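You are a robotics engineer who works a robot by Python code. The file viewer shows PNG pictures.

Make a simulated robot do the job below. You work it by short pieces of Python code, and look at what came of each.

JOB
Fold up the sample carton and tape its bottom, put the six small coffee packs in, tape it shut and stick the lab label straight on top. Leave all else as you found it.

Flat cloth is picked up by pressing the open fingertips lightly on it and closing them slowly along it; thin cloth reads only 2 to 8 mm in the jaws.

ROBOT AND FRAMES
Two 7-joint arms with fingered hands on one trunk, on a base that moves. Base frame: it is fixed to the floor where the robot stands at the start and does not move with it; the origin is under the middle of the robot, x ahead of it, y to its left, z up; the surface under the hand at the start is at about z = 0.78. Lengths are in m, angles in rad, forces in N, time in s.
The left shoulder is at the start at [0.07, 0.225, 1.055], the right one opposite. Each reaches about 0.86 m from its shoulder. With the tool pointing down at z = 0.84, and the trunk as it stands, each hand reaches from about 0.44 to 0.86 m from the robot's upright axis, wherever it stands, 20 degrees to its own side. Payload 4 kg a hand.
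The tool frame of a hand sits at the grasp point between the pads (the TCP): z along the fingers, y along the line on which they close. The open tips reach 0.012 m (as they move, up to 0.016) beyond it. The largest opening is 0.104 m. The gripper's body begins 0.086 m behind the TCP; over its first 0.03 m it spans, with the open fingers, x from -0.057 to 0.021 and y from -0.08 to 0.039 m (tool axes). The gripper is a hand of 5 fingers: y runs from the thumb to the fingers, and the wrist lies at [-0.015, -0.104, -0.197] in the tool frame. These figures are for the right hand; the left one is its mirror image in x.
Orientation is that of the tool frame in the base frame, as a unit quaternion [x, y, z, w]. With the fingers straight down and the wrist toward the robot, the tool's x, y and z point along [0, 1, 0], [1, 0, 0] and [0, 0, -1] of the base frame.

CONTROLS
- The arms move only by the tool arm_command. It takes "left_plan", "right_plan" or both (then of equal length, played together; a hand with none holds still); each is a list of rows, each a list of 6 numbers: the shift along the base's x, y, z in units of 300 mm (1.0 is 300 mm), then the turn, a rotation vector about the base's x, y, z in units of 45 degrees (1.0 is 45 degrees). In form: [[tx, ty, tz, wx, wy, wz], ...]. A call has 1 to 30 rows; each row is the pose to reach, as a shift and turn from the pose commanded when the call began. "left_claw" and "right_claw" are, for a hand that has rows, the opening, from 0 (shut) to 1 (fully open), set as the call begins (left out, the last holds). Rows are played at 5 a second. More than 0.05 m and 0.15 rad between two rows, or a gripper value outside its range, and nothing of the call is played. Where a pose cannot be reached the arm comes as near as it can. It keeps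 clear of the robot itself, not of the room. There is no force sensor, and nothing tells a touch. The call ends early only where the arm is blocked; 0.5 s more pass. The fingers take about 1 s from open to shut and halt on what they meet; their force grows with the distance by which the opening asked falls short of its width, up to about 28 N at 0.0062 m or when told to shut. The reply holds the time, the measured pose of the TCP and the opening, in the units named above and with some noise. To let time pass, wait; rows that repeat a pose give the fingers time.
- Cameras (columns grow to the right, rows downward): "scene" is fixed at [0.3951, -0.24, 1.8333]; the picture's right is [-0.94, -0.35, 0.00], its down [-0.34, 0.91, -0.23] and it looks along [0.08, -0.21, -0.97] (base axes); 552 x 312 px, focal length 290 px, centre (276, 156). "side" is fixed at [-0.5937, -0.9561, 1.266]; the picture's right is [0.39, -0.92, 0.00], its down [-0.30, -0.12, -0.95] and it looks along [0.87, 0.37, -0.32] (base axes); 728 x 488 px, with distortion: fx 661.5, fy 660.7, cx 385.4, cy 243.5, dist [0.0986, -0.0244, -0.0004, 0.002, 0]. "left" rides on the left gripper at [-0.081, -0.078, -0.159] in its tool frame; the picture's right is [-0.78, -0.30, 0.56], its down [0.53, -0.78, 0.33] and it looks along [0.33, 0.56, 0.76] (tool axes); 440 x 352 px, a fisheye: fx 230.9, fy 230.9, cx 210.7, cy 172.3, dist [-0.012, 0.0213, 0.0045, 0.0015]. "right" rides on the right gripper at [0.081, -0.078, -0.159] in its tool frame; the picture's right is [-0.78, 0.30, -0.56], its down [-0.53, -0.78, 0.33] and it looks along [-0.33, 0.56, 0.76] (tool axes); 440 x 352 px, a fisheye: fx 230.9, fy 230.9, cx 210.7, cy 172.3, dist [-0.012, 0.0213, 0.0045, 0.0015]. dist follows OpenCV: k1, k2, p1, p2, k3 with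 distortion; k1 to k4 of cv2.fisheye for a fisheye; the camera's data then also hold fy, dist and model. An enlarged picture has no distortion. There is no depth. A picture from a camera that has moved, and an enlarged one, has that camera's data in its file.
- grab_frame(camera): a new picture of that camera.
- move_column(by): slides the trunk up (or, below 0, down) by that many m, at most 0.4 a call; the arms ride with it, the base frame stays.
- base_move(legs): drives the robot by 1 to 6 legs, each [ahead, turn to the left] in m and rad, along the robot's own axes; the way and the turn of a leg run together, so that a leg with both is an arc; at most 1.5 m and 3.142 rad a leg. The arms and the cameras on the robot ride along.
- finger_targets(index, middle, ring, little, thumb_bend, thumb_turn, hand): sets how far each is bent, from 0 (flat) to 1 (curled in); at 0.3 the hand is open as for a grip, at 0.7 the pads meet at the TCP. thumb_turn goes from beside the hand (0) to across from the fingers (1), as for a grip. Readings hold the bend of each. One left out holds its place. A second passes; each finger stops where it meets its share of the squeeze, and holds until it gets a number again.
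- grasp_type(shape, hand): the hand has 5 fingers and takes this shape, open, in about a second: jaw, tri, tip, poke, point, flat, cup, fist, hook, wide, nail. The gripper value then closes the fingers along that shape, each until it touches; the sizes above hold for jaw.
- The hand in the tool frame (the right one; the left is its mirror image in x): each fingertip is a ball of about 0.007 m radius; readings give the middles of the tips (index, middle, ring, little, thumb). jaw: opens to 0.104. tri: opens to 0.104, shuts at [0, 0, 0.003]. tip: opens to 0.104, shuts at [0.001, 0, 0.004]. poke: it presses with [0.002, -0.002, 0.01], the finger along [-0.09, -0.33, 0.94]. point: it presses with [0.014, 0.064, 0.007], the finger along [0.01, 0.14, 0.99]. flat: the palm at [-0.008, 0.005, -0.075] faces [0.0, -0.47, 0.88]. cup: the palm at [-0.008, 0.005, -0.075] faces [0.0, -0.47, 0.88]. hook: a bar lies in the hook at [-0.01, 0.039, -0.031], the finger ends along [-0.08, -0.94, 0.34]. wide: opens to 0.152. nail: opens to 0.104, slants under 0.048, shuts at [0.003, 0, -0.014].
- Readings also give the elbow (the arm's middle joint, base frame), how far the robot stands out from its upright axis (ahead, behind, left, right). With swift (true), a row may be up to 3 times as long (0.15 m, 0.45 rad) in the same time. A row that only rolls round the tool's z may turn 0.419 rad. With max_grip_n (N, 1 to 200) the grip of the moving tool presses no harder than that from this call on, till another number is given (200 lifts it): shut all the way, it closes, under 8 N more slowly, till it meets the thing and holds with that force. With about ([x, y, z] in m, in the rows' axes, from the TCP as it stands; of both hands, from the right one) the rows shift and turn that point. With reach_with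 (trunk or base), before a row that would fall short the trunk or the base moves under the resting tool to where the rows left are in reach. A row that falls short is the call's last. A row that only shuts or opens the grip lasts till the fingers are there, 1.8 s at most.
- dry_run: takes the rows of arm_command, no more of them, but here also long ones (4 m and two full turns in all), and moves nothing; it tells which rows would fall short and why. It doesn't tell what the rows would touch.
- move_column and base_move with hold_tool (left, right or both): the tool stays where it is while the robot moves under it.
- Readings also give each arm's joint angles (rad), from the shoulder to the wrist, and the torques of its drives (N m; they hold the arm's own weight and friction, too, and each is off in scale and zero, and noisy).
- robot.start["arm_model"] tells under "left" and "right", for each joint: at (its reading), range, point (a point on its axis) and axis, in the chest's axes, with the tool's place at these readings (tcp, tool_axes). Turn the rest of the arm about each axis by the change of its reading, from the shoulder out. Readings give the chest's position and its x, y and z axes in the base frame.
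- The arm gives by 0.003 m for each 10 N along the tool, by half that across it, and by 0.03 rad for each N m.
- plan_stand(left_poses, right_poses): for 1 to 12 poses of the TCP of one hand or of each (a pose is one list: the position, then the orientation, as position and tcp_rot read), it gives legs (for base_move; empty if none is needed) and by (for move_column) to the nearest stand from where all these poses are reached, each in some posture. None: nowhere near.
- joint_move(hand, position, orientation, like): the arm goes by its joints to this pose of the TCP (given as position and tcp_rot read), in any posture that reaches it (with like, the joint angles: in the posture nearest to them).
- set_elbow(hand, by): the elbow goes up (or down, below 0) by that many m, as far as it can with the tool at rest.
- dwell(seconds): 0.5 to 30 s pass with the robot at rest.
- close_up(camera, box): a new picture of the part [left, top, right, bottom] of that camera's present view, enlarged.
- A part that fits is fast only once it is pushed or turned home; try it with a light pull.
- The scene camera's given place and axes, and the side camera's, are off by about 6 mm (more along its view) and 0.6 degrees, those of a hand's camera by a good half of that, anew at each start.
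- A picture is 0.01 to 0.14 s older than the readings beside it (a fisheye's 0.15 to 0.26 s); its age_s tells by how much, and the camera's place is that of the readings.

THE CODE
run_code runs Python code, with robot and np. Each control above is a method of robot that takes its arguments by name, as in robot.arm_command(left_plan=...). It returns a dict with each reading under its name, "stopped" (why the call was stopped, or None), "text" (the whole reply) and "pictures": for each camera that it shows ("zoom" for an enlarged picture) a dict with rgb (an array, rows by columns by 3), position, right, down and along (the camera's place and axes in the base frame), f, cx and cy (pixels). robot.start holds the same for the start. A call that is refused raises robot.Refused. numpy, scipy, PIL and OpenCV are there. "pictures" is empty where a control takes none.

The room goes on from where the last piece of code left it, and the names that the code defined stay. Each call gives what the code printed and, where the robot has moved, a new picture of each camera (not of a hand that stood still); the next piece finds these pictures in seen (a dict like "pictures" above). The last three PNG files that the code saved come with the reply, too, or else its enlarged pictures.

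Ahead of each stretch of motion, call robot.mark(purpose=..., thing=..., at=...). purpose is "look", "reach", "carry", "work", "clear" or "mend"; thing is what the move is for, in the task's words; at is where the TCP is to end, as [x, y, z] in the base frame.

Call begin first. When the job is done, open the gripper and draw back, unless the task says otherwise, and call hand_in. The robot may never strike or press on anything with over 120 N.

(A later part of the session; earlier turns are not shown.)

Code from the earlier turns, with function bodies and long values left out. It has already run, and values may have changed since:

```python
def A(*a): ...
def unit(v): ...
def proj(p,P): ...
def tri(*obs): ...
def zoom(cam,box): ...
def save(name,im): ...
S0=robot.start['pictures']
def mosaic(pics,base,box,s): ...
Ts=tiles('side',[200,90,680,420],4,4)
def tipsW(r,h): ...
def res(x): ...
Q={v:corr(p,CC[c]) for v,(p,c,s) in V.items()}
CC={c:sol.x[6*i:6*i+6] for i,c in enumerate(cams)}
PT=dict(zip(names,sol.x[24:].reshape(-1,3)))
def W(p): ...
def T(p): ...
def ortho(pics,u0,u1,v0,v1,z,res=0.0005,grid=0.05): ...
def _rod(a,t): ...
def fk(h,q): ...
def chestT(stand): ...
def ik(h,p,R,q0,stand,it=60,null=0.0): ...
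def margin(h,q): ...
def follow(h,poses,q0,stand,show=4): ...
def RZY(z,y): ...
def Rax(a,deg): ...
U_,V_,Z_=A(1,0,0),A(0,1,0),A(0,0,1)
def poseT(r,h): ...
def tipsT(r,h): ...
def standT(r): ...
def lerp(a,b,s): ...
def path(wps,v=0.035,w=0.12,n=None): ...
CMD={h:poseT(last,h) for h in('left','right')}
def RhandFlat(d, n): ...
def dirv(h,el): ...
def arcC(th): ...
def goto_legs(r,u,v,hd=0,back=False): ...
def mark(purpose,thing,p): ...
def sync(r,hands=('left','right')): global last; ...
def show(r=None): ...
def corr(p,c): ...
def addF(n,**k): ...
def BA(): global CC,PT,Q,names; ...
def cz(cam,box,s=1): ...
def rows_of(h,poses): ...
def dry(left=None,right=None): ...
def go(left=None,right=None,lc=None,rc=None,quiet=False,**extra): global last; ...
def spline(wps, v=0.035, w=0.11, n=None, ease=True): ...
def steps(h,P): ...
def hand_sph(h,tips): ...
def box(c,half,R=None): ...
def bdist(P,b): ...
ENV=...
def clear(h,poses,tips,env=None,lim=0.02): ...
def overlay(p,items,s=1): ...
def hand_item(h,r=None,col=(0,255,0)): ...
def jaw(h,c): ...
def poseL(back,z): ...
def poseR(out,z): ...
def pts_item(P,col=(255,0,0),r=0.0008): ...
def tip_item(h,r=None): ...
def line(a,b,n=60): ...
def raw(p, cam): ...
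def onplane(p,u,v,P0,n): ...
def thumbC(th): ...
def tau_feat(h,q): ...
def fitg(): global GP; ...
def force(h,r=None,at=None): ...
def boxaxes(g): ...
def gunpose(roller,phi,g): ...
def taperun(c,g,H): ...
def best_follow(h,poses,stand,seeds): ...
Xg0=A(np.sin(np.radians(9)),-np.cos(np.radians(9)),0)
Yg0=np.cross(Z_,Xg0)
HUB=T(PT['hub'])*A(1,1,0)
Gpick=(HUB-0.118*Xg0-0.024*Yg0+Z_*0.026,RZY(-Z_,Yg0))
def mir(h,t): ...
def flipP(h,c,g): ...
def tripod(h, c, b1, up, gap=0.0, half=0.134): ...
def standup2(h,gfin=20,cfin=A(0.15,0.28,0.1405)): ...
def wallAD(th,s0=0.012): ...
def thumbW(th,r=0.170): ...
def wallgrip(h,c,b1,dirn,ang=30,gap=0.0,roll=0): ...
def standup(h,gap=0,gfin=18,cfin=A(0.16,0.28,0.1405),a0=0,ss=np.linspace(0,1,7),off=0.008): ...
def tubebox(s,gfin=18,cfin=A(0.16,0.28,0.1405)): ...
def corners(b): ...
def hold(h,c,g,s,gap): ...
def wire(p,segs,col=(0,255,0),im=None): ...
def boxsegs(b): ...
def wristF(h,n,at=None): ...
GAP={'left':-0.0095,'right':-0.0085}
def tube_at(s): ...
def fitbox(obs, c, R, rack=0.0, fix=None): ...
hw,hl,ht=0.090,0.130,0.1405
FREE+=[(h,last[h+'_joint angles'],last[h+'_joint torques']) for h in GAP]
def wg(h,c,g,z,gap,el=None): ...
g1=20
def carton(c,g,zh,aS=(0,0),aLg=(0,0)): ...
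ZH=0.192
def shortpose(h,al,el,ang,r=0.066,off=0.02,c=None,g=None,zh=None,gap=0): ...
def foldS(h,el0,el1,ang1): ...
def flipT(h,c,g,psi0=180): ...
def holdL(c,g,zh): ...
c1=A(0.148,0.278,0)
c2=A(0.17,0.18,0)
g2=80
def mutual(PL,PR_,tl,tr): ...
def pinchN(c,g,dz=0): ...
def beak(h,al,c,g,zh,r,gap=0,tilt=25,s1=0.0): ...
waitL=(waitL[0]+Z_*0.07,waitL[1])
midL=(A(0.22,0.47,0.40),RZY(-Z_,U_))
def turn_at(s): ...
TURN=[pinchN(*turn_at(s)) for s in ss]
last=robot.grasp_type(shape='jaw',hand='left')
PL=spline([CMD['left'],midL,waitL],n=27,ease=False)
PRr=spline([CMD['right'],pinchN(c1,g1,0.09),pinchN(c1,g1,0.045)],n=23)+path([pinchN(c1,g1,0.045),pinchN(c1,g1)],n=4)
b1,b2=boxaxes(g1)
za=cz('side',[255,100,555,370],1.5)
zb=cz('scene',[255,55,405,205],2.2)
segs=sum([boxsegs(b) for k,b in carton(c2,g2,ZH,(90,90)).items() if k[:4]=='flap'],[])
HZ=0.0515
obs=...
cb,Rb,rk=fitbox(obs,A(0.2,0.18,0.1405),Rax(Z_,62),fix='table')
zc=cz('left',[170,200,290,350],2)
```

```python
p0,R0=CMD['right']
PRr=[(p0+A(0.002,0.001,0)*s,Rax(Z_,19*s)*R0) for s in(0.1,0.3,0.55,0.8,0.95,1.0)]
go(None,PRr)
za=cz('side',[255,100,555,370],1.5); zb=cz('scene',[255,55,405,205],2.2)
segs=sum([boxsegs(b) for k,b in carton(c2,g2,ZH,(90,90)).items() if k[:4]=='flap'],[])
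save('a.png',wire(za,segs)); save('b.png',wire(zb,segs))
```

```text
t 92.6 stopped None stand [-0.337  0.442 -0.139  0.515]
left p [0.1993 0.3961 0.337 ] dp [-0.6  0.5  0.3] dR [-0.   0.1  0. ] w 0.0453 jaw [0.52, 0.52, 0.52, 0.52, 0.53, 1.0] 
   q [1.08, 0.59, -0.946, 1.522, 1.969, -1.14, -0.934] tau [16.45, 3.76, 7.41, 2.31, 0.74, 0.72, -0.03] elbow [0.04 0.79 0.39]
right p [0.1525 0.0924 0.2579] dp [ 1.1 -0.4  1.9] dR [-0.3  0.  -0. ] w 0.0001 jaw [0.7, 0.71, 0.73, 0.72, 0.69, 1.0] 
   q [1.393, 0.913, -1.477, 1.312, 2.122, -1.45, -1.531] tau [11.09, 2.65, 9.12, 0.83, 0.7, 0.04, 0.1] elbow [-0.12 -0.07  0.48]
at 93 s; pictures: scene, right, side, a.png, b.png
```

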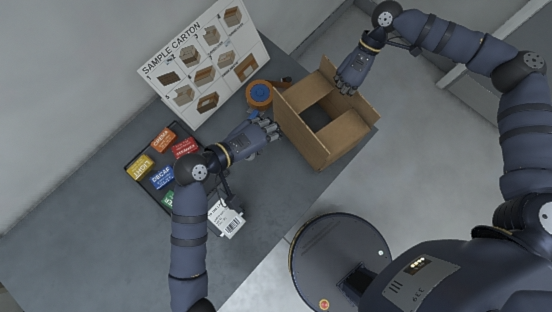

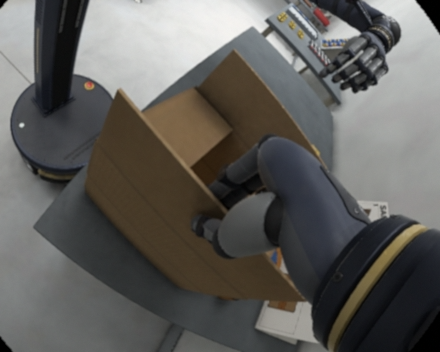

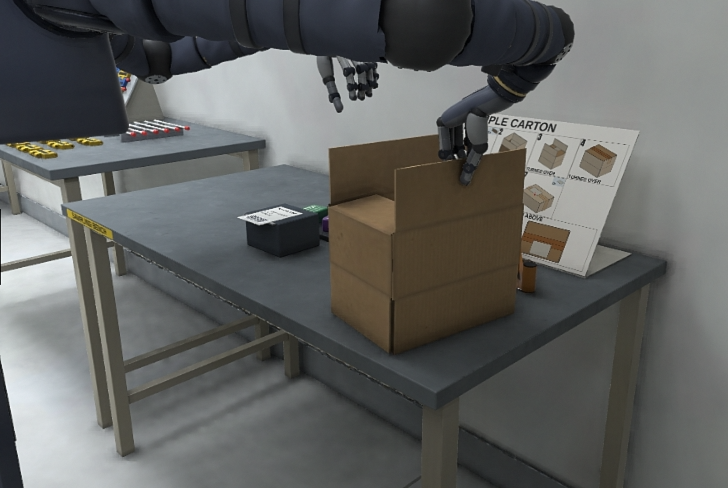

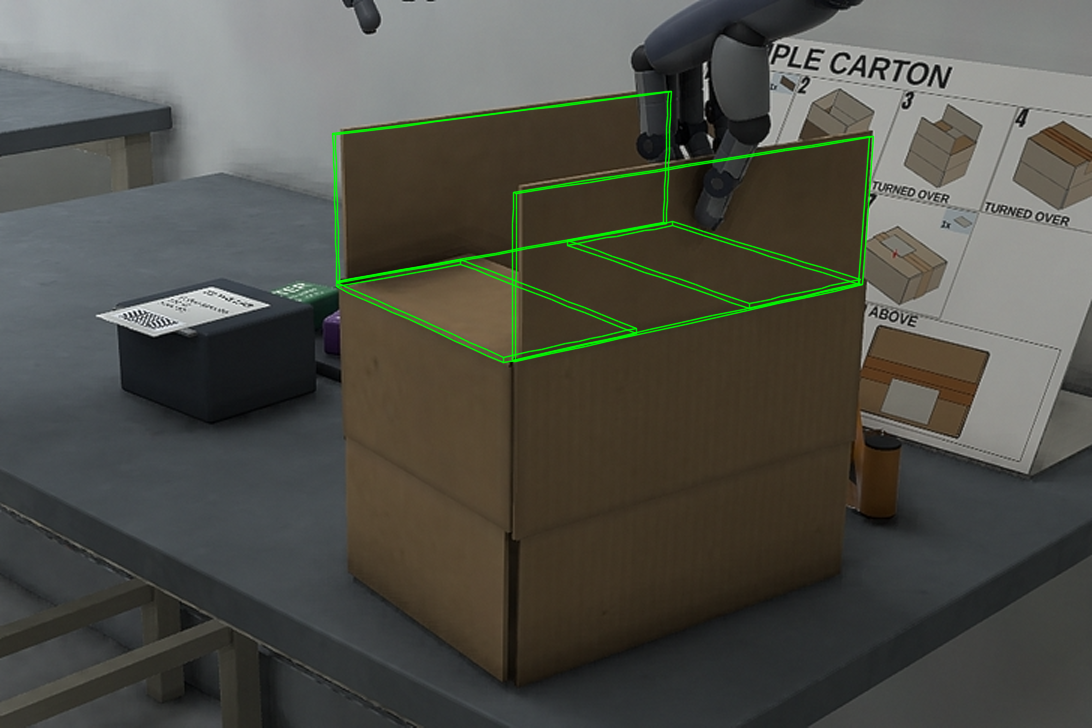

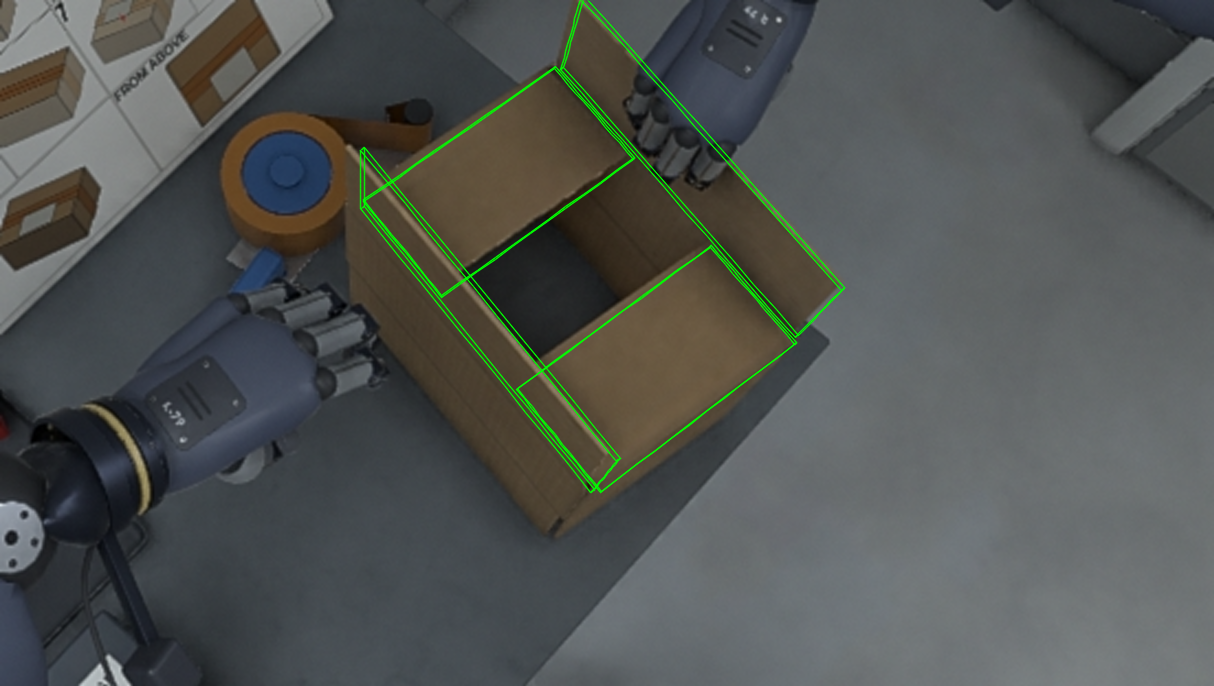

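```python
obs=[(zb,(348,147),(hw,-0.127,ht)),(zb,(611,461),(hw,0.127,ht)),(zb,(841,289),(-hw,0.127,ht)),(zb,(553,537),(hw,hl,-ht)),(zb,(797,340),(-hw,hl,HZ)),(zb,(557,66),(-hw,-hl,HZ)),
(za,(521,186),(-hw,0.127,ht)),(za,(871,131),(-hw,-0.127,ht)),(za,(342,128),(hw,0.127,ht)),(za,(513,684),(-hw,hl,-ht)),(za,(841,573),(-hw,-0.127,-ht)),(za,(512,361),(-hw,hl,HZ)),(za,(351,577),(hw,hl,-ht))]
cb,Rb,rk=fitbox(obs,A(0.17,0.18,0.1405),Rax(Z_,80),fix='table')
c2=cb*A(1,1,0); g2=Rb.as_euler('ZYX',degrees=True)[0]
als=[0,8,18,30,42,54,66,77,85,90]
def longfold(h,c,g,zh): return [beak(h,a,c,g,zh,np.interp(a,[0,40,90],[0.076,0.068,0.046]),tilt=np.interp(a,[0,90],[38,28])) for a in als]
FP={h:longfold(h,c2,g2,ZH) for h in GAP}
for i in(0,3,5,7,9):
    for h in GAP: print(als[i],end=' '); clear(h,[FP[h][i]],jaw(h,0.03),carton(c2,g2,ZH,(88,88),(als[i],als[i])),0.008)
mutual(FP['left'],FP['right'],jaw('left',0.03),jaw('right',0.03))
```

```text
centre [0.1741 0.1809 0.1411] yaw,pitch,roll [80.7  0.3 -0.1] rack -1.7 res mm [ 3.2 -0.8  0.5 -4.6 -0.5 -1.4 -1.9  1.7  0.4 -2.1 -1.9 -1.  -1.6  2.2 -0.9  1.2 -0.3  2.8 -0.9  2.7 -1.2  0.1  0.2 -0.8 -0.6 -2. ]
0 left clearance {('flapF', 'f0'): (-0.0024, 0), ('flapF', 'f1'): (-0.0042, 0), ('flapF', 'f2'): (-0.0004, 0), ('flapF', 'f3'): (0.0077, 0)}
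0 right clearance {('flapN', 'f0'): (-0.0024, 0), ('flapN', 'f1'): (-0.0042, 0), ('flapN', 'f2'): (-0.0004, 0), ('flapN', 'f3'): (0.0077, 0)}
30 left clearance {('flapF', 'f0'): (0.0003, 0), ('flapF', 'f1'): (0.0003, 0), ('flapF', 'f2'): (0.0034, 0)}
30 right clearance {('flapN', 'f0'): (0.0003, 0), ('flapN', 'f1'): (0.0003, 0), ('flapN', 'f2'): (0.0034, 0)}
54 left clearance {('flapF', 'f0'): (0.0007, 0), ('flapF', 'f1'): (0.0007, 0), ('flapF', 'f2'): (0.0046, 0), ('flapF', 'thumb'): (0.003, 0)}
54 right clearance {('flapN', 'f0'): (0.0007, 0), ('flapN', 'f1'): (0.0007, 0), ('flapN', 'f2'): (0.0046, 0), ('flapN', 'thumb'): (0.003, 0)}
77 left clearance {('flapF', 'f0'): (0.0044, 0), ('flapF', 'f1'): (0.0043, 0), ('flapF', 'thumb'): (0.0002, 0)}
77 right clearance {('flapN', 'f0'): (0.0044, 0), ('flapN', 'f1'): (0.0043, 0), ('flapN', 'thumb'): (0.0002, 0)}
90 left clearance {('flapF', 'f0'): (0.0074, 0), ('flapF', 'f1'): (0.0074, 0), ('flapF', 'thumb'): (-0.0002, 0)}
90 right clearance {('flapN', 'f0'): (0.0074, 0), ('flapN', 'f1'): (0.0074, 0), ('flapN', 'thumb'): (-0.0002, 0)}
hand to hand (0.005, 7)
at 93 s; pictures: none, as the robot has not moved
```

```python
def longfold(h,c,g,zh): return [beak(h,a,c,g,zh,np.interp(a,[0,30,66,90],[0.076,0.068,0.046,0.042]),tilt=np.interp(a,[0,90],[38,35])) for a in als]
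FP={h:longfold(h,c2,g2,ZH) for h in GAP}; mutual(FP['left'],FP['right'],jaw('left',0.03),jaw('right',0.03))
pre={h:beak(h,0,c2,g2,ZH,0.076,gap=0.014,tilt=38) for h in GAP}
p0,R0=CMD['right']; b1,b2=boxaxes(g2)
up1=(p0+Z_*0.048,lerp(CMD['right'],pre['right'],0.25)[1])
mark('reach','long flaps of the carton bottom',pre['right'][0])
PRr=[CMD['right'],(p0+Z_*0.008,R0)]+path([(p0+Z_*0.008,R0),up1],n=2)
PL=path([CMD['left'],lerp(CMD['left'],pre['left'],0.3)],n=4)
go(PL,PRr,rc=0.25,lc=0.03,quiet=True)
w2=(pre['right'][0]+Z_*0.035-b2*0.01,lerp(CMD['right'],pre['right'],0.7)[1])
PRr=spline([CMD['right'],w2,pre['right']],n=8); PL=spline([CMD['left'],pre['left']],n=8)
clear('right',PRr,jaw('right',0.2),carton(c2,g2,ZH,(88,88)),0.01); print(steps('right',PRr))
go(PL,PRr,rc=0.03,quiet=True)
mark('work','long flaps of the carton bottom',FP['right'][-1][0])
go(FP['left'][:6],FP['right'][:6])
za=cz('side',[295,110,555,370],1.5); zb=cz('scene',[255,55,405,205],2.2)
segs=sum([boxsegs(b) for k,b in carton(c2,g2,ZH,(90,90),(54,54)).items() if k in('flapN','flapF')],[])
save('a.png',wire(za,segs)); save('b.png',wire(zb,segs))
```

```text
hand to hand (0.026, 9)
right clearance {('flapN', 'f0'): (0.007, 7), ('flapN', 'f1'): (0.0056, 7), ('flapN', 'f2'): (0.0085, 7)}
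(np.float64(0.0163), 0.083)
t 97.7 stopped None stand [-0.339  0.441 -0.139  0.514]
left p [0.1761 0.2433 0.2343] dp [0.2 1.3 4.6] dR [-0.4  0.2  0. ] w 0.0009 jaw [0.66, 0.68, 0.69, 0.69, 0.7, 1.0] 
   q [0.876, 0.225, -0.984, 1.251, 1.92, -0.89, -1.194] tau [13.3, 1.0, 2.36, 4.21, -0.05, -0.12, -0.1] elbow [0.02 0.68 0.31]
right p [0.1565 0.123  0.2344] dp [0.2 0.7 4.7] dR [ 0.4  0.2 -0.1] w 0.0021 jaw [0.66, 0.67, 0.69, 0.68, 0.69, 1.0] 
   q [0.888, 0.925, -1.021, 1.161, 2.534, -1.353, -1.686] tau [8.3, 6.34, 5.6, 1.81, 0.16, 0.17, -0.12] elbow [-0.17 -0.06  0.39]
at 98 s; pictures: scene, right, left, side, a.png, b.png
```

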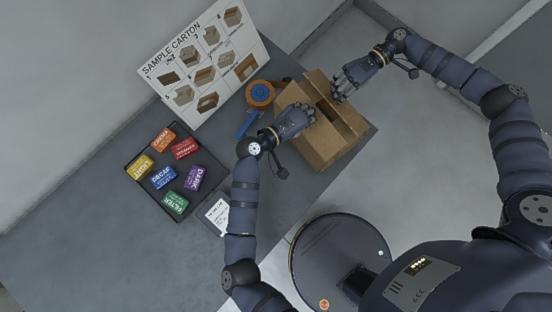

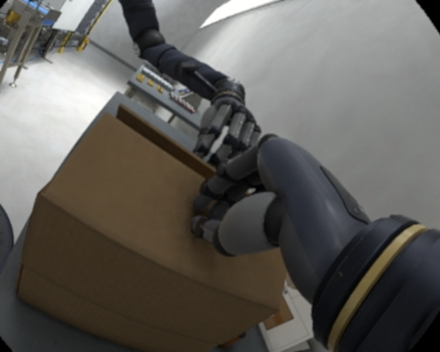

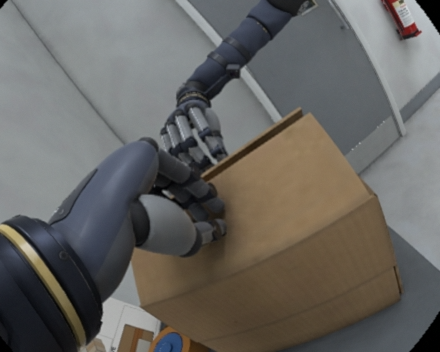

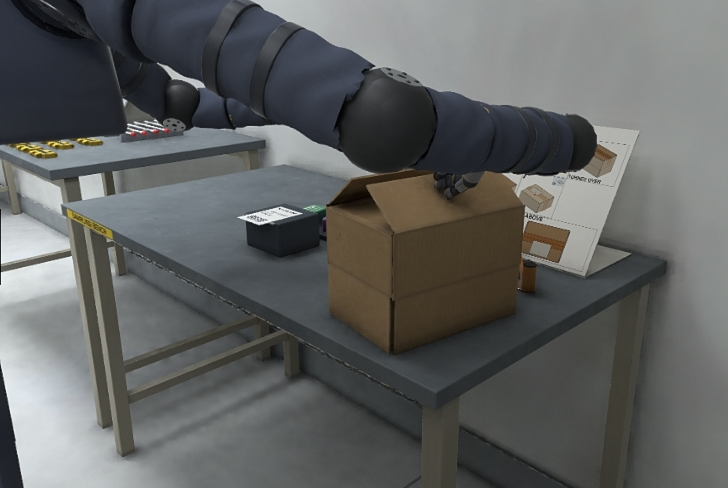

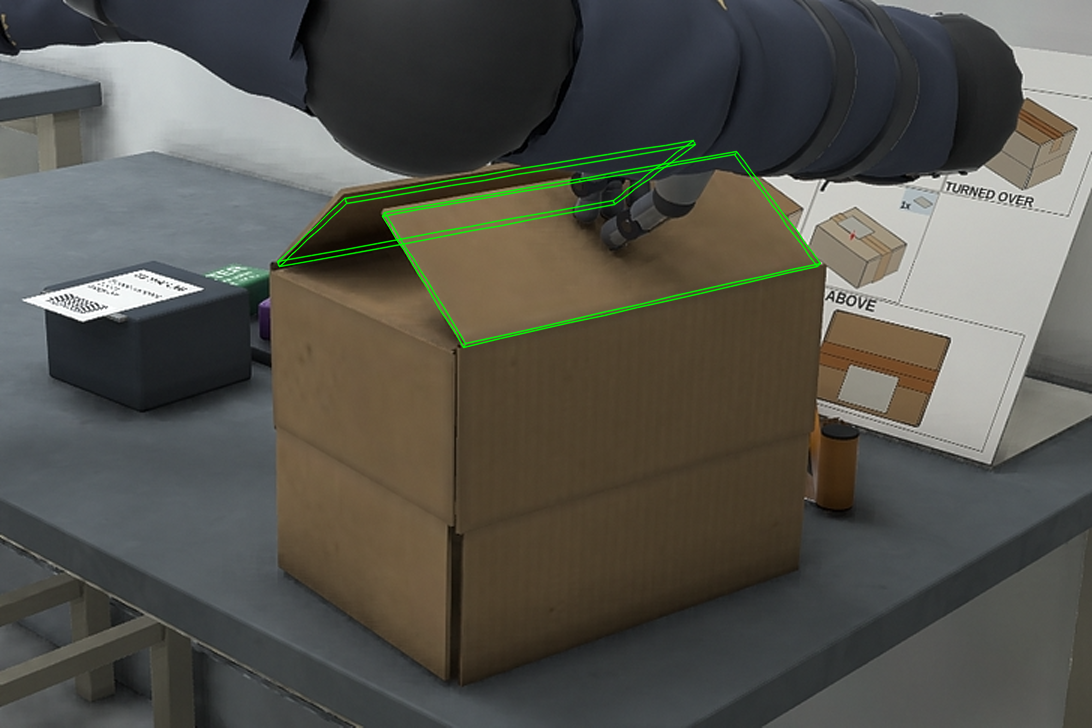

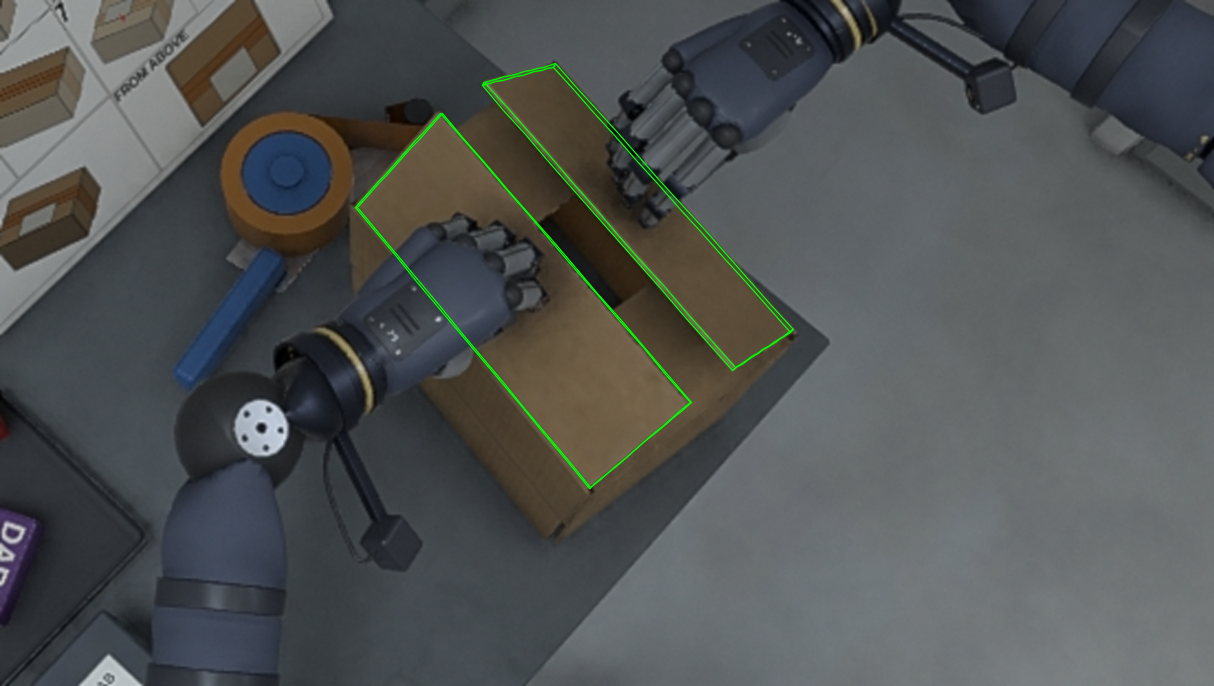

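```python
def F2(h,at=None):
    q=np.array(last[h+'_joint angles']); x,R,pts,axs=fk(h,q); c_,Rc=chestT(standT(last)); P_=x if at is None else Rc.T@(at-c_)
    J=np.cross(axs,P_-pts); dt=np.array(last[h+'_joint torques'])-tau_feat(h,q)@GP
    sg=A(2.5,1.8,1.2,0.6,0.13,0.15,0.08); Jw=J/sg[:,None]; C=np.linalg.inv(Jw.T@Jw+np.eye(3)/400); f=C@Jw.T@(dt/sg)
    return (Rc@f).round(1),np.sqrt(np.diag(Rc@C@Rc.T)).round(1)
FREE+=[('left',[1.08,0.59,-0.946,1.522,1.969,-1.14,-0.934],[16.5,3.5,7.4,2.5,0.73,0.73,-0.04]),('right',[1.309,1.014,-1.552,2.386,0.787,-1.147,1.016],[7.64,1.62,8.04,1.22,-0.64,0.32,0.09]),
('left',[0.798,0.48,-0.4,2.197,1.136,-1.609,2.866],[12.7,4.4,4.7,1.9,-0.22,0.97,-0.12]),('right',[1.517,0.691,-1.312,1.47,2.232,-1.304,1.89],[12.7,-0.27,10.4,-0.2,0.6,0.37,-0.02])]
print(fitg().std(0))
print(F2('left'),F2('right'))
go(FP['left'][6:],FP['right'][6:])
print(F2('left'),F2('right'))
za=cz('side',[305,140,545,370],1.5); zb=cz('scene',[255,55,405,205],2.2); zc=cz('left',[180,90,420,320],2.2)
segs=sum([boxsegs(b) for k,b in carton(c2,g2,ZH,(90,90),(90,90)).items() if k in('flapN','flapF')],[])
save('a.png',wire(za,segs)); save('b.png',zb['rgb']); save('c.png',zc['rgb'])
```

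```text
[1.9046 1.066  0.816  0.4097 0.0558 0.1329 0.0613]
(array([-1. , -1.6, -6.6]), array([0.8, 2.6, 1.4])) (array([ 1. ,  1.2, -5.5]), array([0.7, 1.8, 1.1]))
t 99.0 stopped None stand [-0.339  0.441 -0.139  0.514]
left p [0.1734 0.2262 0.2126] dp [0.2 1.  4.6] dR [-0.2 -0.   0.3] w 0.0039 jaw [0.7, 0.68, 0.69, 0.69, 0.73, 1.0] 
   q [0.866, 0.175, -1.002, 1.19, 1.887, -0.876, -1.216] tau [12.99, -0.46, 3.04, 3.93, 0.07, 0.34, -0.19] elbow [0.02 0.66 0.31]
right p [0.158  0.14   0.2126] dp [-1.1  0.9  4.6] dR [-0. -0. -0.] w 0.0035 jaw [0.69, 0.69, 0.69, 0.68, 0.73, 1.0] 
   q [0.864, 0.895, -1.026, 1.178, 2.491, -1.302, -1.689] tau [8.07, 7.21, 4.69, 2.46, 0.07, -0.02, 0.01] elbow [-0.16 -0.06  0.38]
(array([ 0.5, -3.1, -5.9]), array([0.8, 2.7, 1.5])) (array([-0.2,  2. , -6.1]), array([0.7, 1.8, 1.1]))
at 99 s; pictures: scene, right, left, side, a.png, b.png, c.png
```

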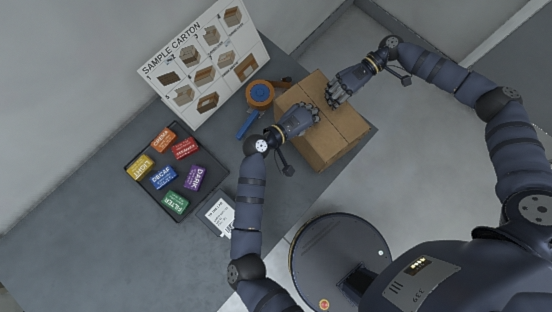

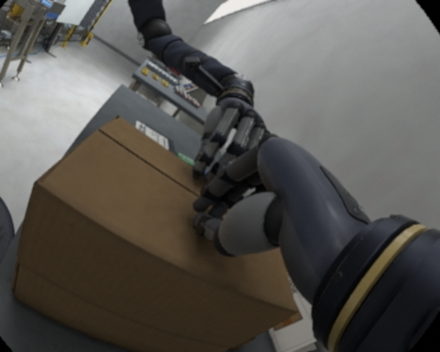

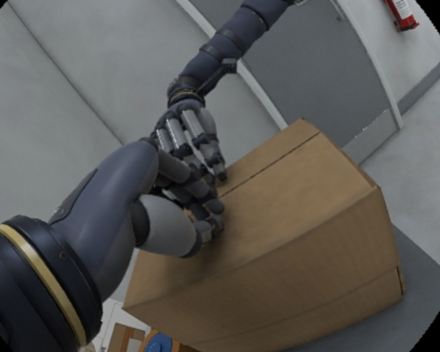

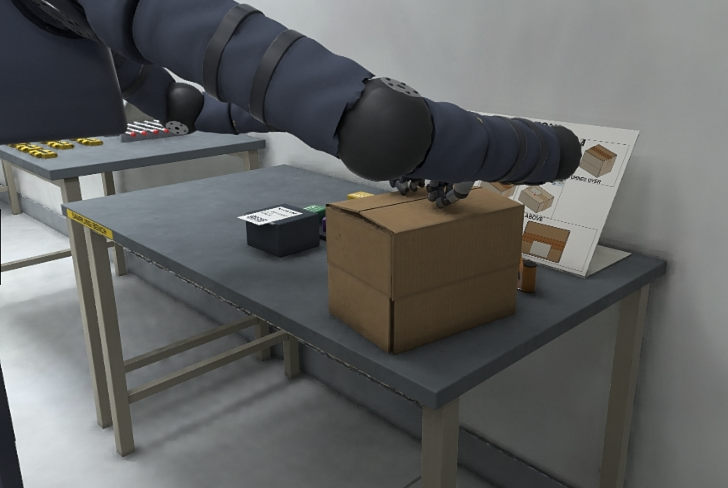

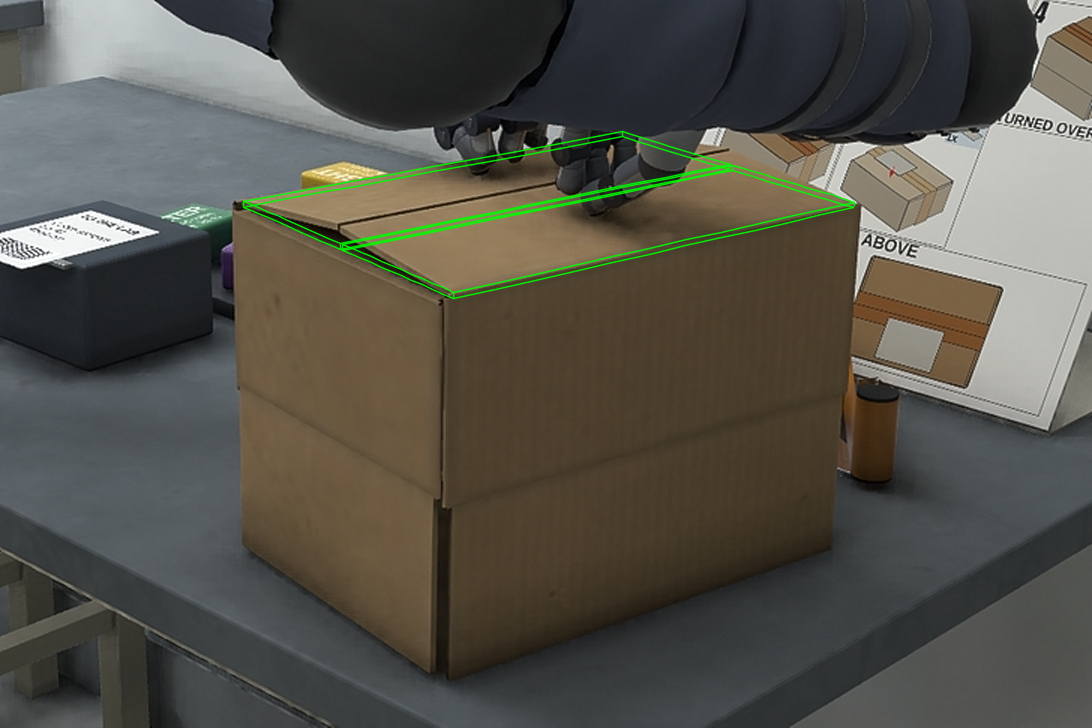

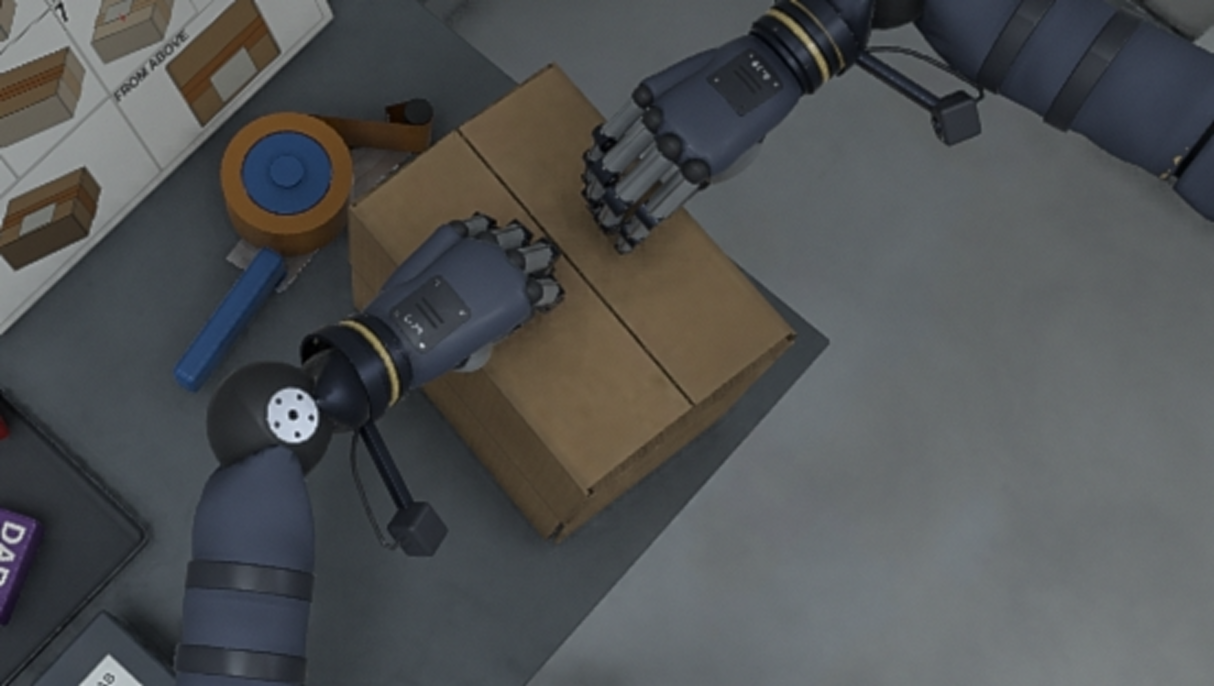

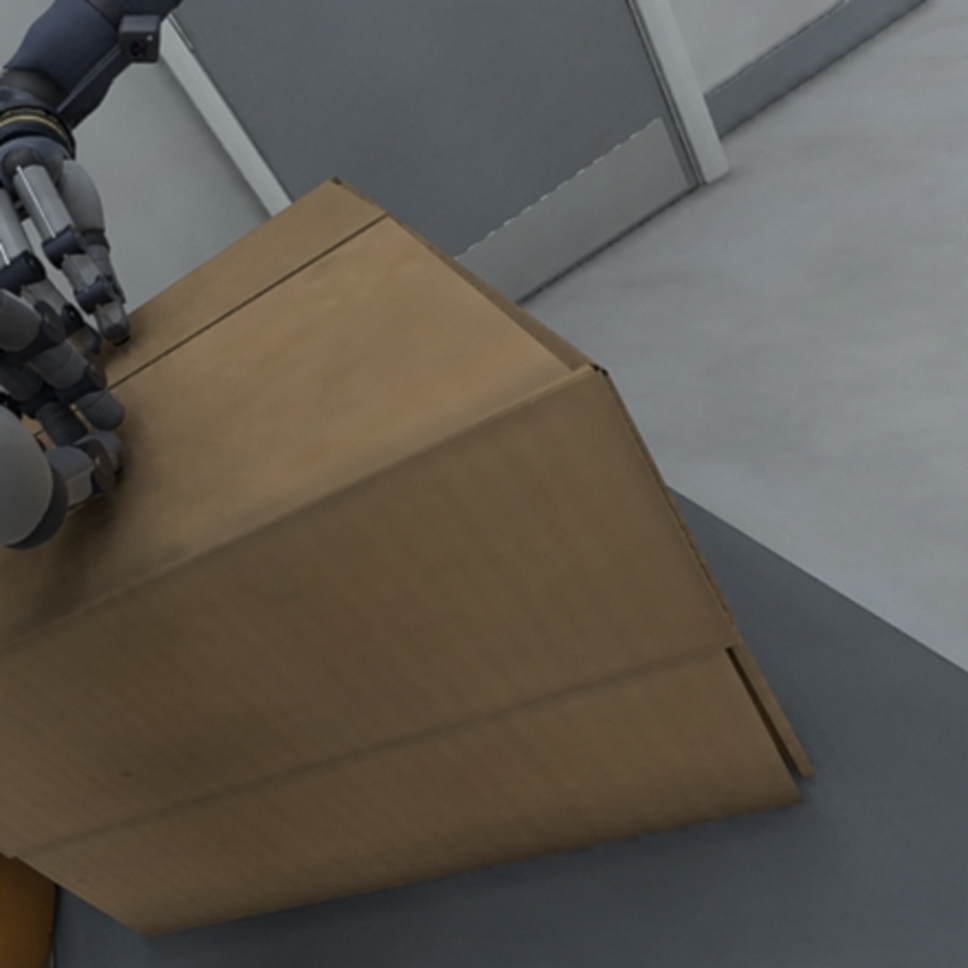

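```python
Mc2=Q['Mc']; Ms2=Q['Ms']
for nm,o in(('handle end top',[(Q['Mc'],948,545),(Q['Ms'],699,494),(Q['zA'],83,808)]),('handle front top',[(Q['Mc'],1028,444),(Q['Ms'],876,527),(Q['zA'],345,590)])):
    X,e=tri(*o); print(nm,T(X),e)
hb=box(HUB-0.126*Xg0-0.0245*Yg0+Z_*0.029,[0.011,0.064,0.015],Rax(Z_,9))
zg=corr(zoom('scene',[215,85,285,150]),CC['scene'])
gz=mosaic(Ts,S0['side'],[390,225,550,305],7); gz=corr(gz,CC['side'])
save('a.png',wire(gz,boxsegs(hb))); save('b.png',wire(Q['zA'],boxsegs(hb))); save('c.png',wire(Q['zB'],boxsegs(hb)))
def elbow_at(h,wr,st,sw):
    c_,Rc=chestT(st); S=c_+Rc@A(0.07,0.225*(1 if h=='left' else -1),0); d=wr-S; L=np.linalg.norm(d); d/=L; a,b=0.331,0.313
    if L>a+b: return None,L
    x=(a*a-b*b+L*L)/(2*L); r_=np.sqrt(a*a-x*x); dn=unit(-Z_+d*d[2]); o=np.cross(d,dn)*(1 if h=='left' else -1); o=o if (o@(Rc@A(0,1 if h=='left' else -1,0)))>0 else -o
    return S+d*x+r_*(dn*np.cos(np.radians(sw))+o*np.sin(np.radians(sw))),L
def wristof(h,ps): return ps[0]+ps[1].apply([0.015 if h=='left' else -0.015,-0.104,-0.197])
def armclear(wr,el,env):
    P=np.linspace(wr,el,14); rad=np.linspace(0.042,0.05,14); return min((round(float((bdist(P,b)-rad).min()),3),k) for k,b in env.items())
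E=carton(c2,g2,ZH,(90,90),(38,38))
for tilt in(0,12):
    gp=(Gpick[0],Rax(-Xg0,tilt)*Gpick[1]); wr=wristof('right',gp); print('tilt',tilt,wr)
    for du,z,hd in((0.06,0.45,-8),(0.12,0.515,-8),(0.12,0.58,-8),(0.16,0.62,-8),(0.08,0.55,8)):
        st=(-0.338+du,0.442-0.14*du,np.radians(hd),z); out=[]
        for sw in(60,80,120):
            el,L=elbow_at('right',wr,st,sw); out.append(None if el is None else armclear(wr,el,E))
        print(du,z,hd,round(L,3),out)
```

```text
handle end top [0.3642 0.3981 0.0422] [0.0017, 0.003, 0.0024]
handle front top [0.3815 0.2766 0.0466] [0.0026, 0.0009, 0.0019]
tilt 0 [0.2764 0.3012 0.223 ]
0.06 0.45 -8 0.573 [(-0.045, 'flapF'), (-0.042, 'flapF'), (-0.009, 'flapF')]
0.12 0.515 -8 0.553 [(-0.046, 'flapF'), (-0.038, 'flapF'), (-0.0, 'flapF')]
0.12 0.58 -8 0.59 [(-0.029, 'flapF'), (-0.019, 'flapF'), (0.009, 'flapF')]
0.16 0.62 -8 0.587 [(-0.022, 'flapF'), (-0.013, 'flapF'), (0.011, 'flapF')]
0.08 0.55 8 0.55 [(-0.041, 'flapF'), (-0.031, 'flapF'), (0.005, 'flapF')]
tilt 12 [0.3191 0.308  0.2403]
0.06 0.45 -8 0.607 [(-0.038, 'flapF'), (-0.023, 'flapF'), (0.011, 'flapF')]
0.12 0.515 -8 0.581 [(-0.03, 'flapF'), (-0.016, 'flapF'), (0.019, 'flapF')]
0.12 0.58 -8 0.615 [(-0.001, 'flapF'), (0.008, 'flapF'), (0.03, 'flapF')]
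0.16 0.62 -8 0.608 [(0.004, 'flapF'), (0.012, 'flapF'), (0.033, 'flapF')]
0.08 0.55 8 0.575 [(-0.022, 'flapF'), (-0.007, 'flapF'), (0.025, 'flapF')]
at 99 s; pictures: a.png, b.png, c.png
```

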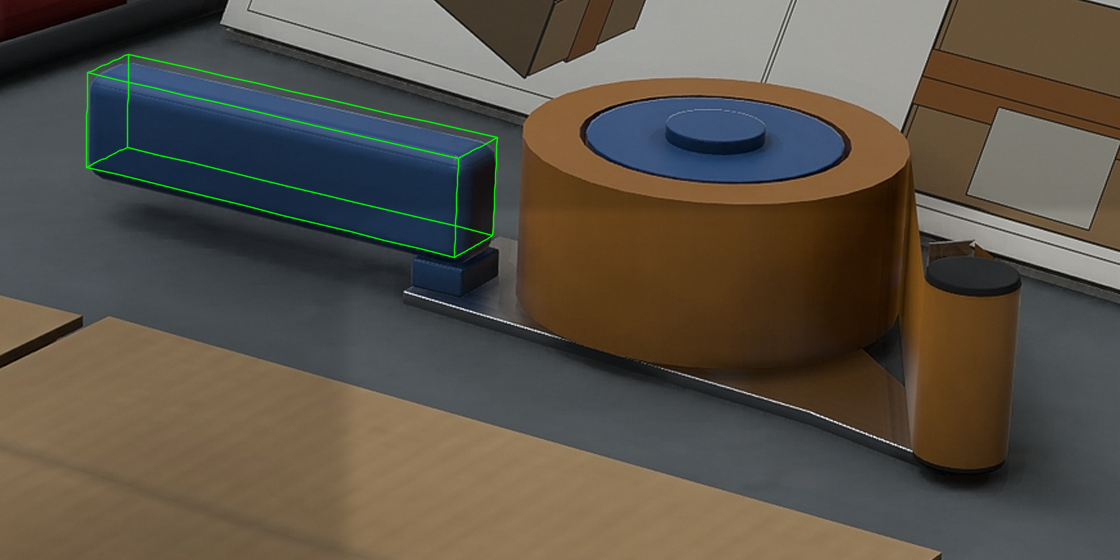

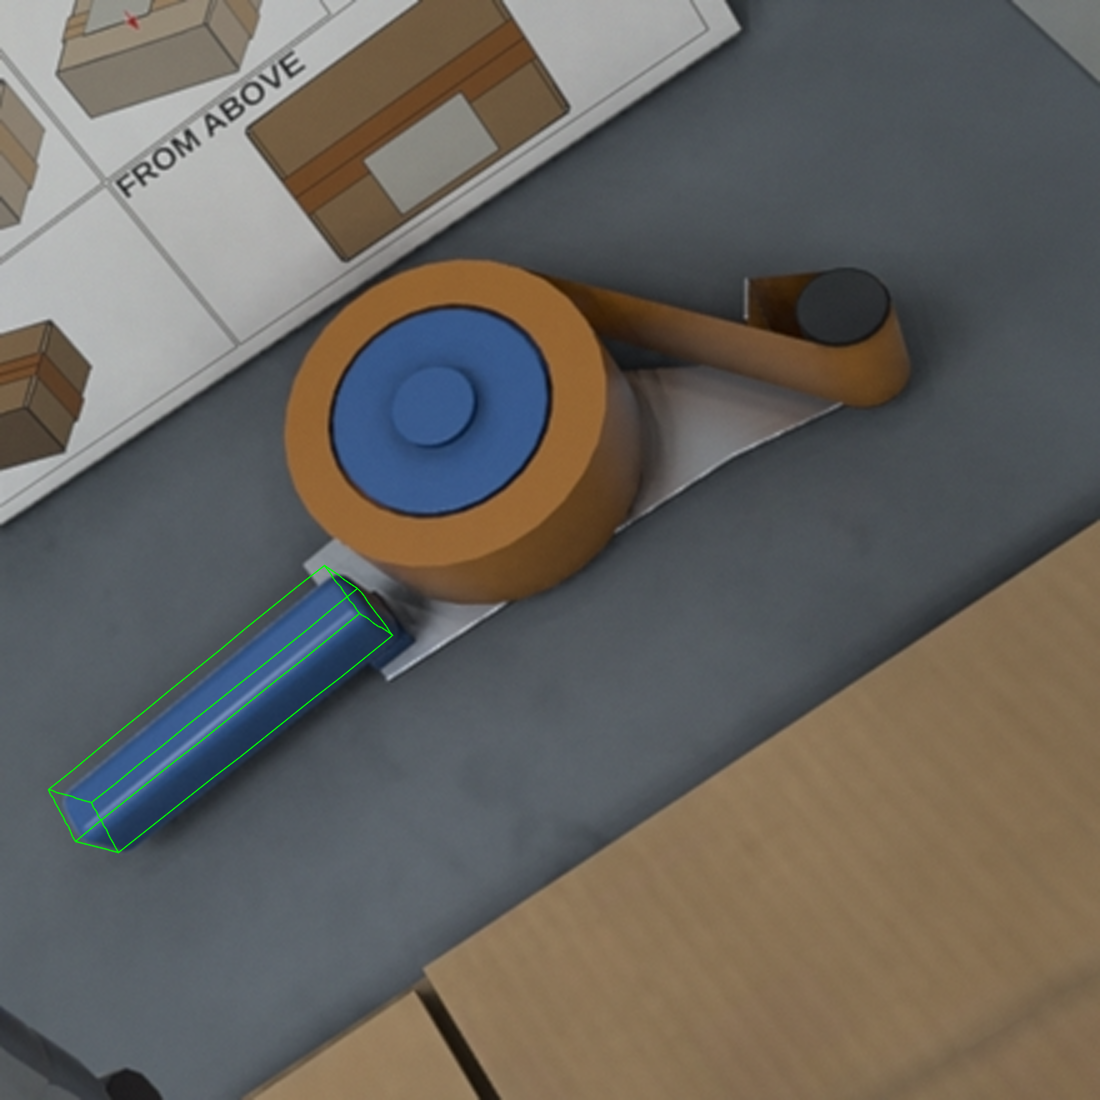

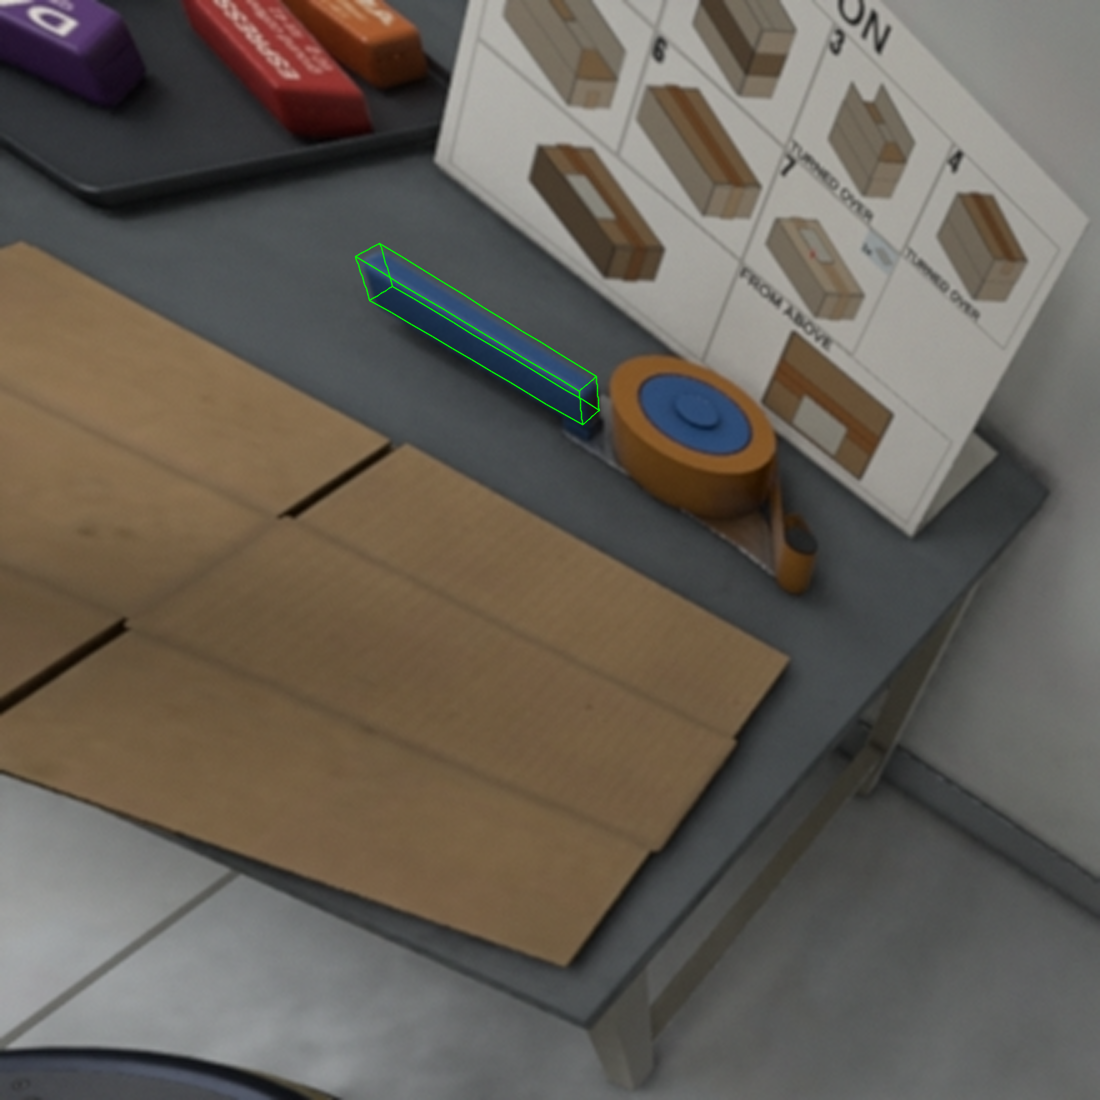

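```python
def gpick(tilt,dz=0): return (HUB-0.120*Xg0-0.026*Yg0+Z_*(0.0295+dz),Rax(-Xg0,tilt)*RZY(-Z_,Yg0))
for tilt in(18,24):
    gp=gpick(tilt); wr=wristof('right',gp); print('tilt',tilt,wr,(gp[0]+gp[1].apply(jaw('right',0.18)))[:,2])
    for su,sv,z,hd in((-0.20,0.42,0.55,-8),(-0.18,0.42,0.60,-8),(-0.15,0.415,0.62,-8),(-0.20,0.48,0.56,0),(-0.20,0.50,0.56,15),(-0.2,0.56,0.56,0)):
        st=(su,sv,np.radians(hd),z); out=[]
        for sw in(60,80,120):
            el,L=elbow_at('right',wr,st,sw); out.append(None if el is None else armclear(wr,el,E)[0])
        print(su,sv,z,hd,round(L,3),out)
    clear('right',[gp,(gp[0]+Z_*0.05,gp[1]),(gp[0]+Z_*0.1,gp[1])],jaw('right',0.5),{**ENV,**E})
# swivel the controller used so far
def swivel(h,r):
    st=standT(r); wr=wristof(h,poseT(r,h)); el=T(r[h+'_elbow']); return min((np.linalg.norm(elbow_at(h,wr,st,s)[0]-el),s) for s in range(0,180,2))
print(swivel('right',last),swivel('left',last),swivel('right',robot.start))
```

```text
tilt 18 [0.3393 0.3132 0.249 ] [0.0209 0.0207 0.0241 0.0364 0.032 ]
-0.2 0.42 0.55 -8 0.598 [-0.008, 0.005, 0.035]
-0.18 0.42 0.6 -8 0.609 [0.009, 0.019, 0.042]
-0.15 0.415 0.62 -8 0.599 [0.008, 0.018, 0.043]
-0.2 0.48 0.56 0 0.566 [-0.012, 0.004, 0.039]
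-0.2 0.5 0.56 15 0.517 [-0.021, -0.0, 0.039]
-0.2 0.56 0.56 0 0.563 [-0.004, 0.013, 0.045]
right clearance {('table', 'f0'): (0.0113, 0), ('table', 'f1'): (0.0106, 0), ('table', 'f2'): (0.0138, 0), ('gun', 'f1'): (0.0109, 0), ('gun', 'f2'): (-0.0054, 0), ('gun', 'f3'): (-0.0193, 0), ('handle', 'f0'): (0.0136, 0), ('handle', 'f1'): (0.0139, 0), ('handle', 'f2'): (0.0155, 0), ('handle', 'thumb'): (0.0106, 0)}
tilt 24 [0.3621 0.3168 0.2518] [0.0195 0.0192 0.0224 0.0341 0.0338]
-0.2 0.42 0.55 -8 0.617 [0.007, 0.018, 0.042]
-0.18 0.42 0.6 -8 0.626 [0.027, 0.033, 0.05]
-0.15 0.415 0.62 -8 0.615 [0.022, 0.031, 0.051]
-0.2 0.48 0.56 0 0.584 [-0.001, 0.014, 0.047]
-0.2 0.5 0.56 15 0.534 [-0.012, 0.007, 0.047]
-0.2 0.56 0.56 0 0.581 [0.008, 0.023, 0.053]
right clearance {('table', 'f0'): (0.0082, 0), ('table', 'f1'): (0.0076, 0), ('table', 'f2'): (0.0105, 0), ('gun', 'f1'): (0.0106, 0), ('gun', 'f2'): (-0.0056, 0), ('gun', 'f3'): (-0.0196, 0), ('gun', 'thumb'): (0.0189, 0), ('handle', 'f0'): (0.0121, 0), ('handle', 'f1'): (0.0123, 0), ('handle', 'f2'): (0.0142, 0), ('handle', 'thumb'): (0.0101, 0)}
(np.float64(0.006069774434687314), 78) (np.float64(0.003851362336733019), 50) (np.float64(0.005804992635982457), 92)
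at 99 s; pictures: none, as the robot has not moved
```

```python
st=standT(last); c_,Rc=chestT(st)
X=onplane(corr(seen['side'],CC['side']),128,131,c_+Rc@A(0,-0.14,0),Rc@V_); print('chest corner',Rc.T@(X-c_))
go([(CMD['left'][0]-Z_*z,CMD['left'][1]) for z in(0.002,0.0035)],[(CMD['right'][0]-Z_*z,CMD['right'][1]) for z in(0.002,0.0035)])
print(F2('left'),F2('right'))
za=cz('side',[305,170,425,250],1.5); save('c.png',wire(za,segs))
mark('clear','long flaps of the carton bottom',CMD['right'][0]+Z_*0.1)
r=robot.move_column(by=0.098); sync(r)
za=cz('side',[305,120,545,370],1.5); zb=cz('scene',[255,55,405,205],2.2)
segs=sum([boxsegs(b) for k,b in carton(c2,g2,ZH,(90,90),(40,40)).items() if k in('flapN','flapF')],[])
save('a.png',wire(za,segs)); save('b.png',wire(zb,segs)); show()
```

```text
chest corner [ 0.1098 -0.14   -0.1677]
t 99.9 stopped None stand [-0.339  0.441 -0.139  0.514]
left p [0.173  0.2263 0.2098] dp [-0.2  1.   5.3] dR [-0.4 -0.1  0.2] w 0.003 jaw [0.7, 0.68, 0.69, 0.69, 0.69, 1.0] 
   q [0.86, 0.169, -1.0, 1.183, 1.888, -0.874, -1.227] tau [13.03, 1.59, 3.42, 3.09, -0.19, -0.02, -0.11] elbow [0.02 0.66 0.31]
right p [0.1596 0.1412 0.21  ] dp [0.5 2.2 5.5] dR [ 0.1 -0.   0. ] w 0.0034 jaw [0.69, 0.69, 0.69, 0.68, 0.69, 1.0] 
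   q [0.862, 0.888, -1.026, 1.168, 2.491, -1.304, -1.695] tau [7.63, 9.38, 5.33, 0.96, -0.27, 0.03, -0.09] elbow [-0.16 -0.06  0.38]
(array([ 0.6,  1.9, -5.6]), array([0.8, 2.7, 1.5])) (array([-0.4, -2.6, -5.6]), array([0.7, 1.8, 1.1]))
t 101.8 stopped None stand [-0.337  0.441 -0.139  0.613]
left p [0.1733 0.2255 0.3016] dp [0. 0. 0.] dR [0. 0. 0.] w 0.0023 jaw [0.7, 0.68, 0.69, 0.69, 0.69, 1.0] 
   q [0.862, 0.171, -1.014, 1.175, 1.902, -0.869, -1.239] tau [16.93, 0.82, 6.01, 5.49, 0.68, 0.54, -0.03] elbow [0.02 0.66 0.41]
right p [0.1593 0.139  0.3032] dp [0. 0. 0.] dR [0. 0. 0.] w 0.003 jaw [0.69, 0.69, 0.69, 0.68, 0.69, 1.0] 
   q [0.859, 0.887, -1.031, 1.161, 2.489, -1.304, -1.703] tau [10.75, 9.78, 8.85, 2.72, 1.14, -0.06, 0.12] elbow [-0.16 -0.06  0.48]
at 102 s; pictures: scene, right, left, side, c.png, a.png, b.png
```

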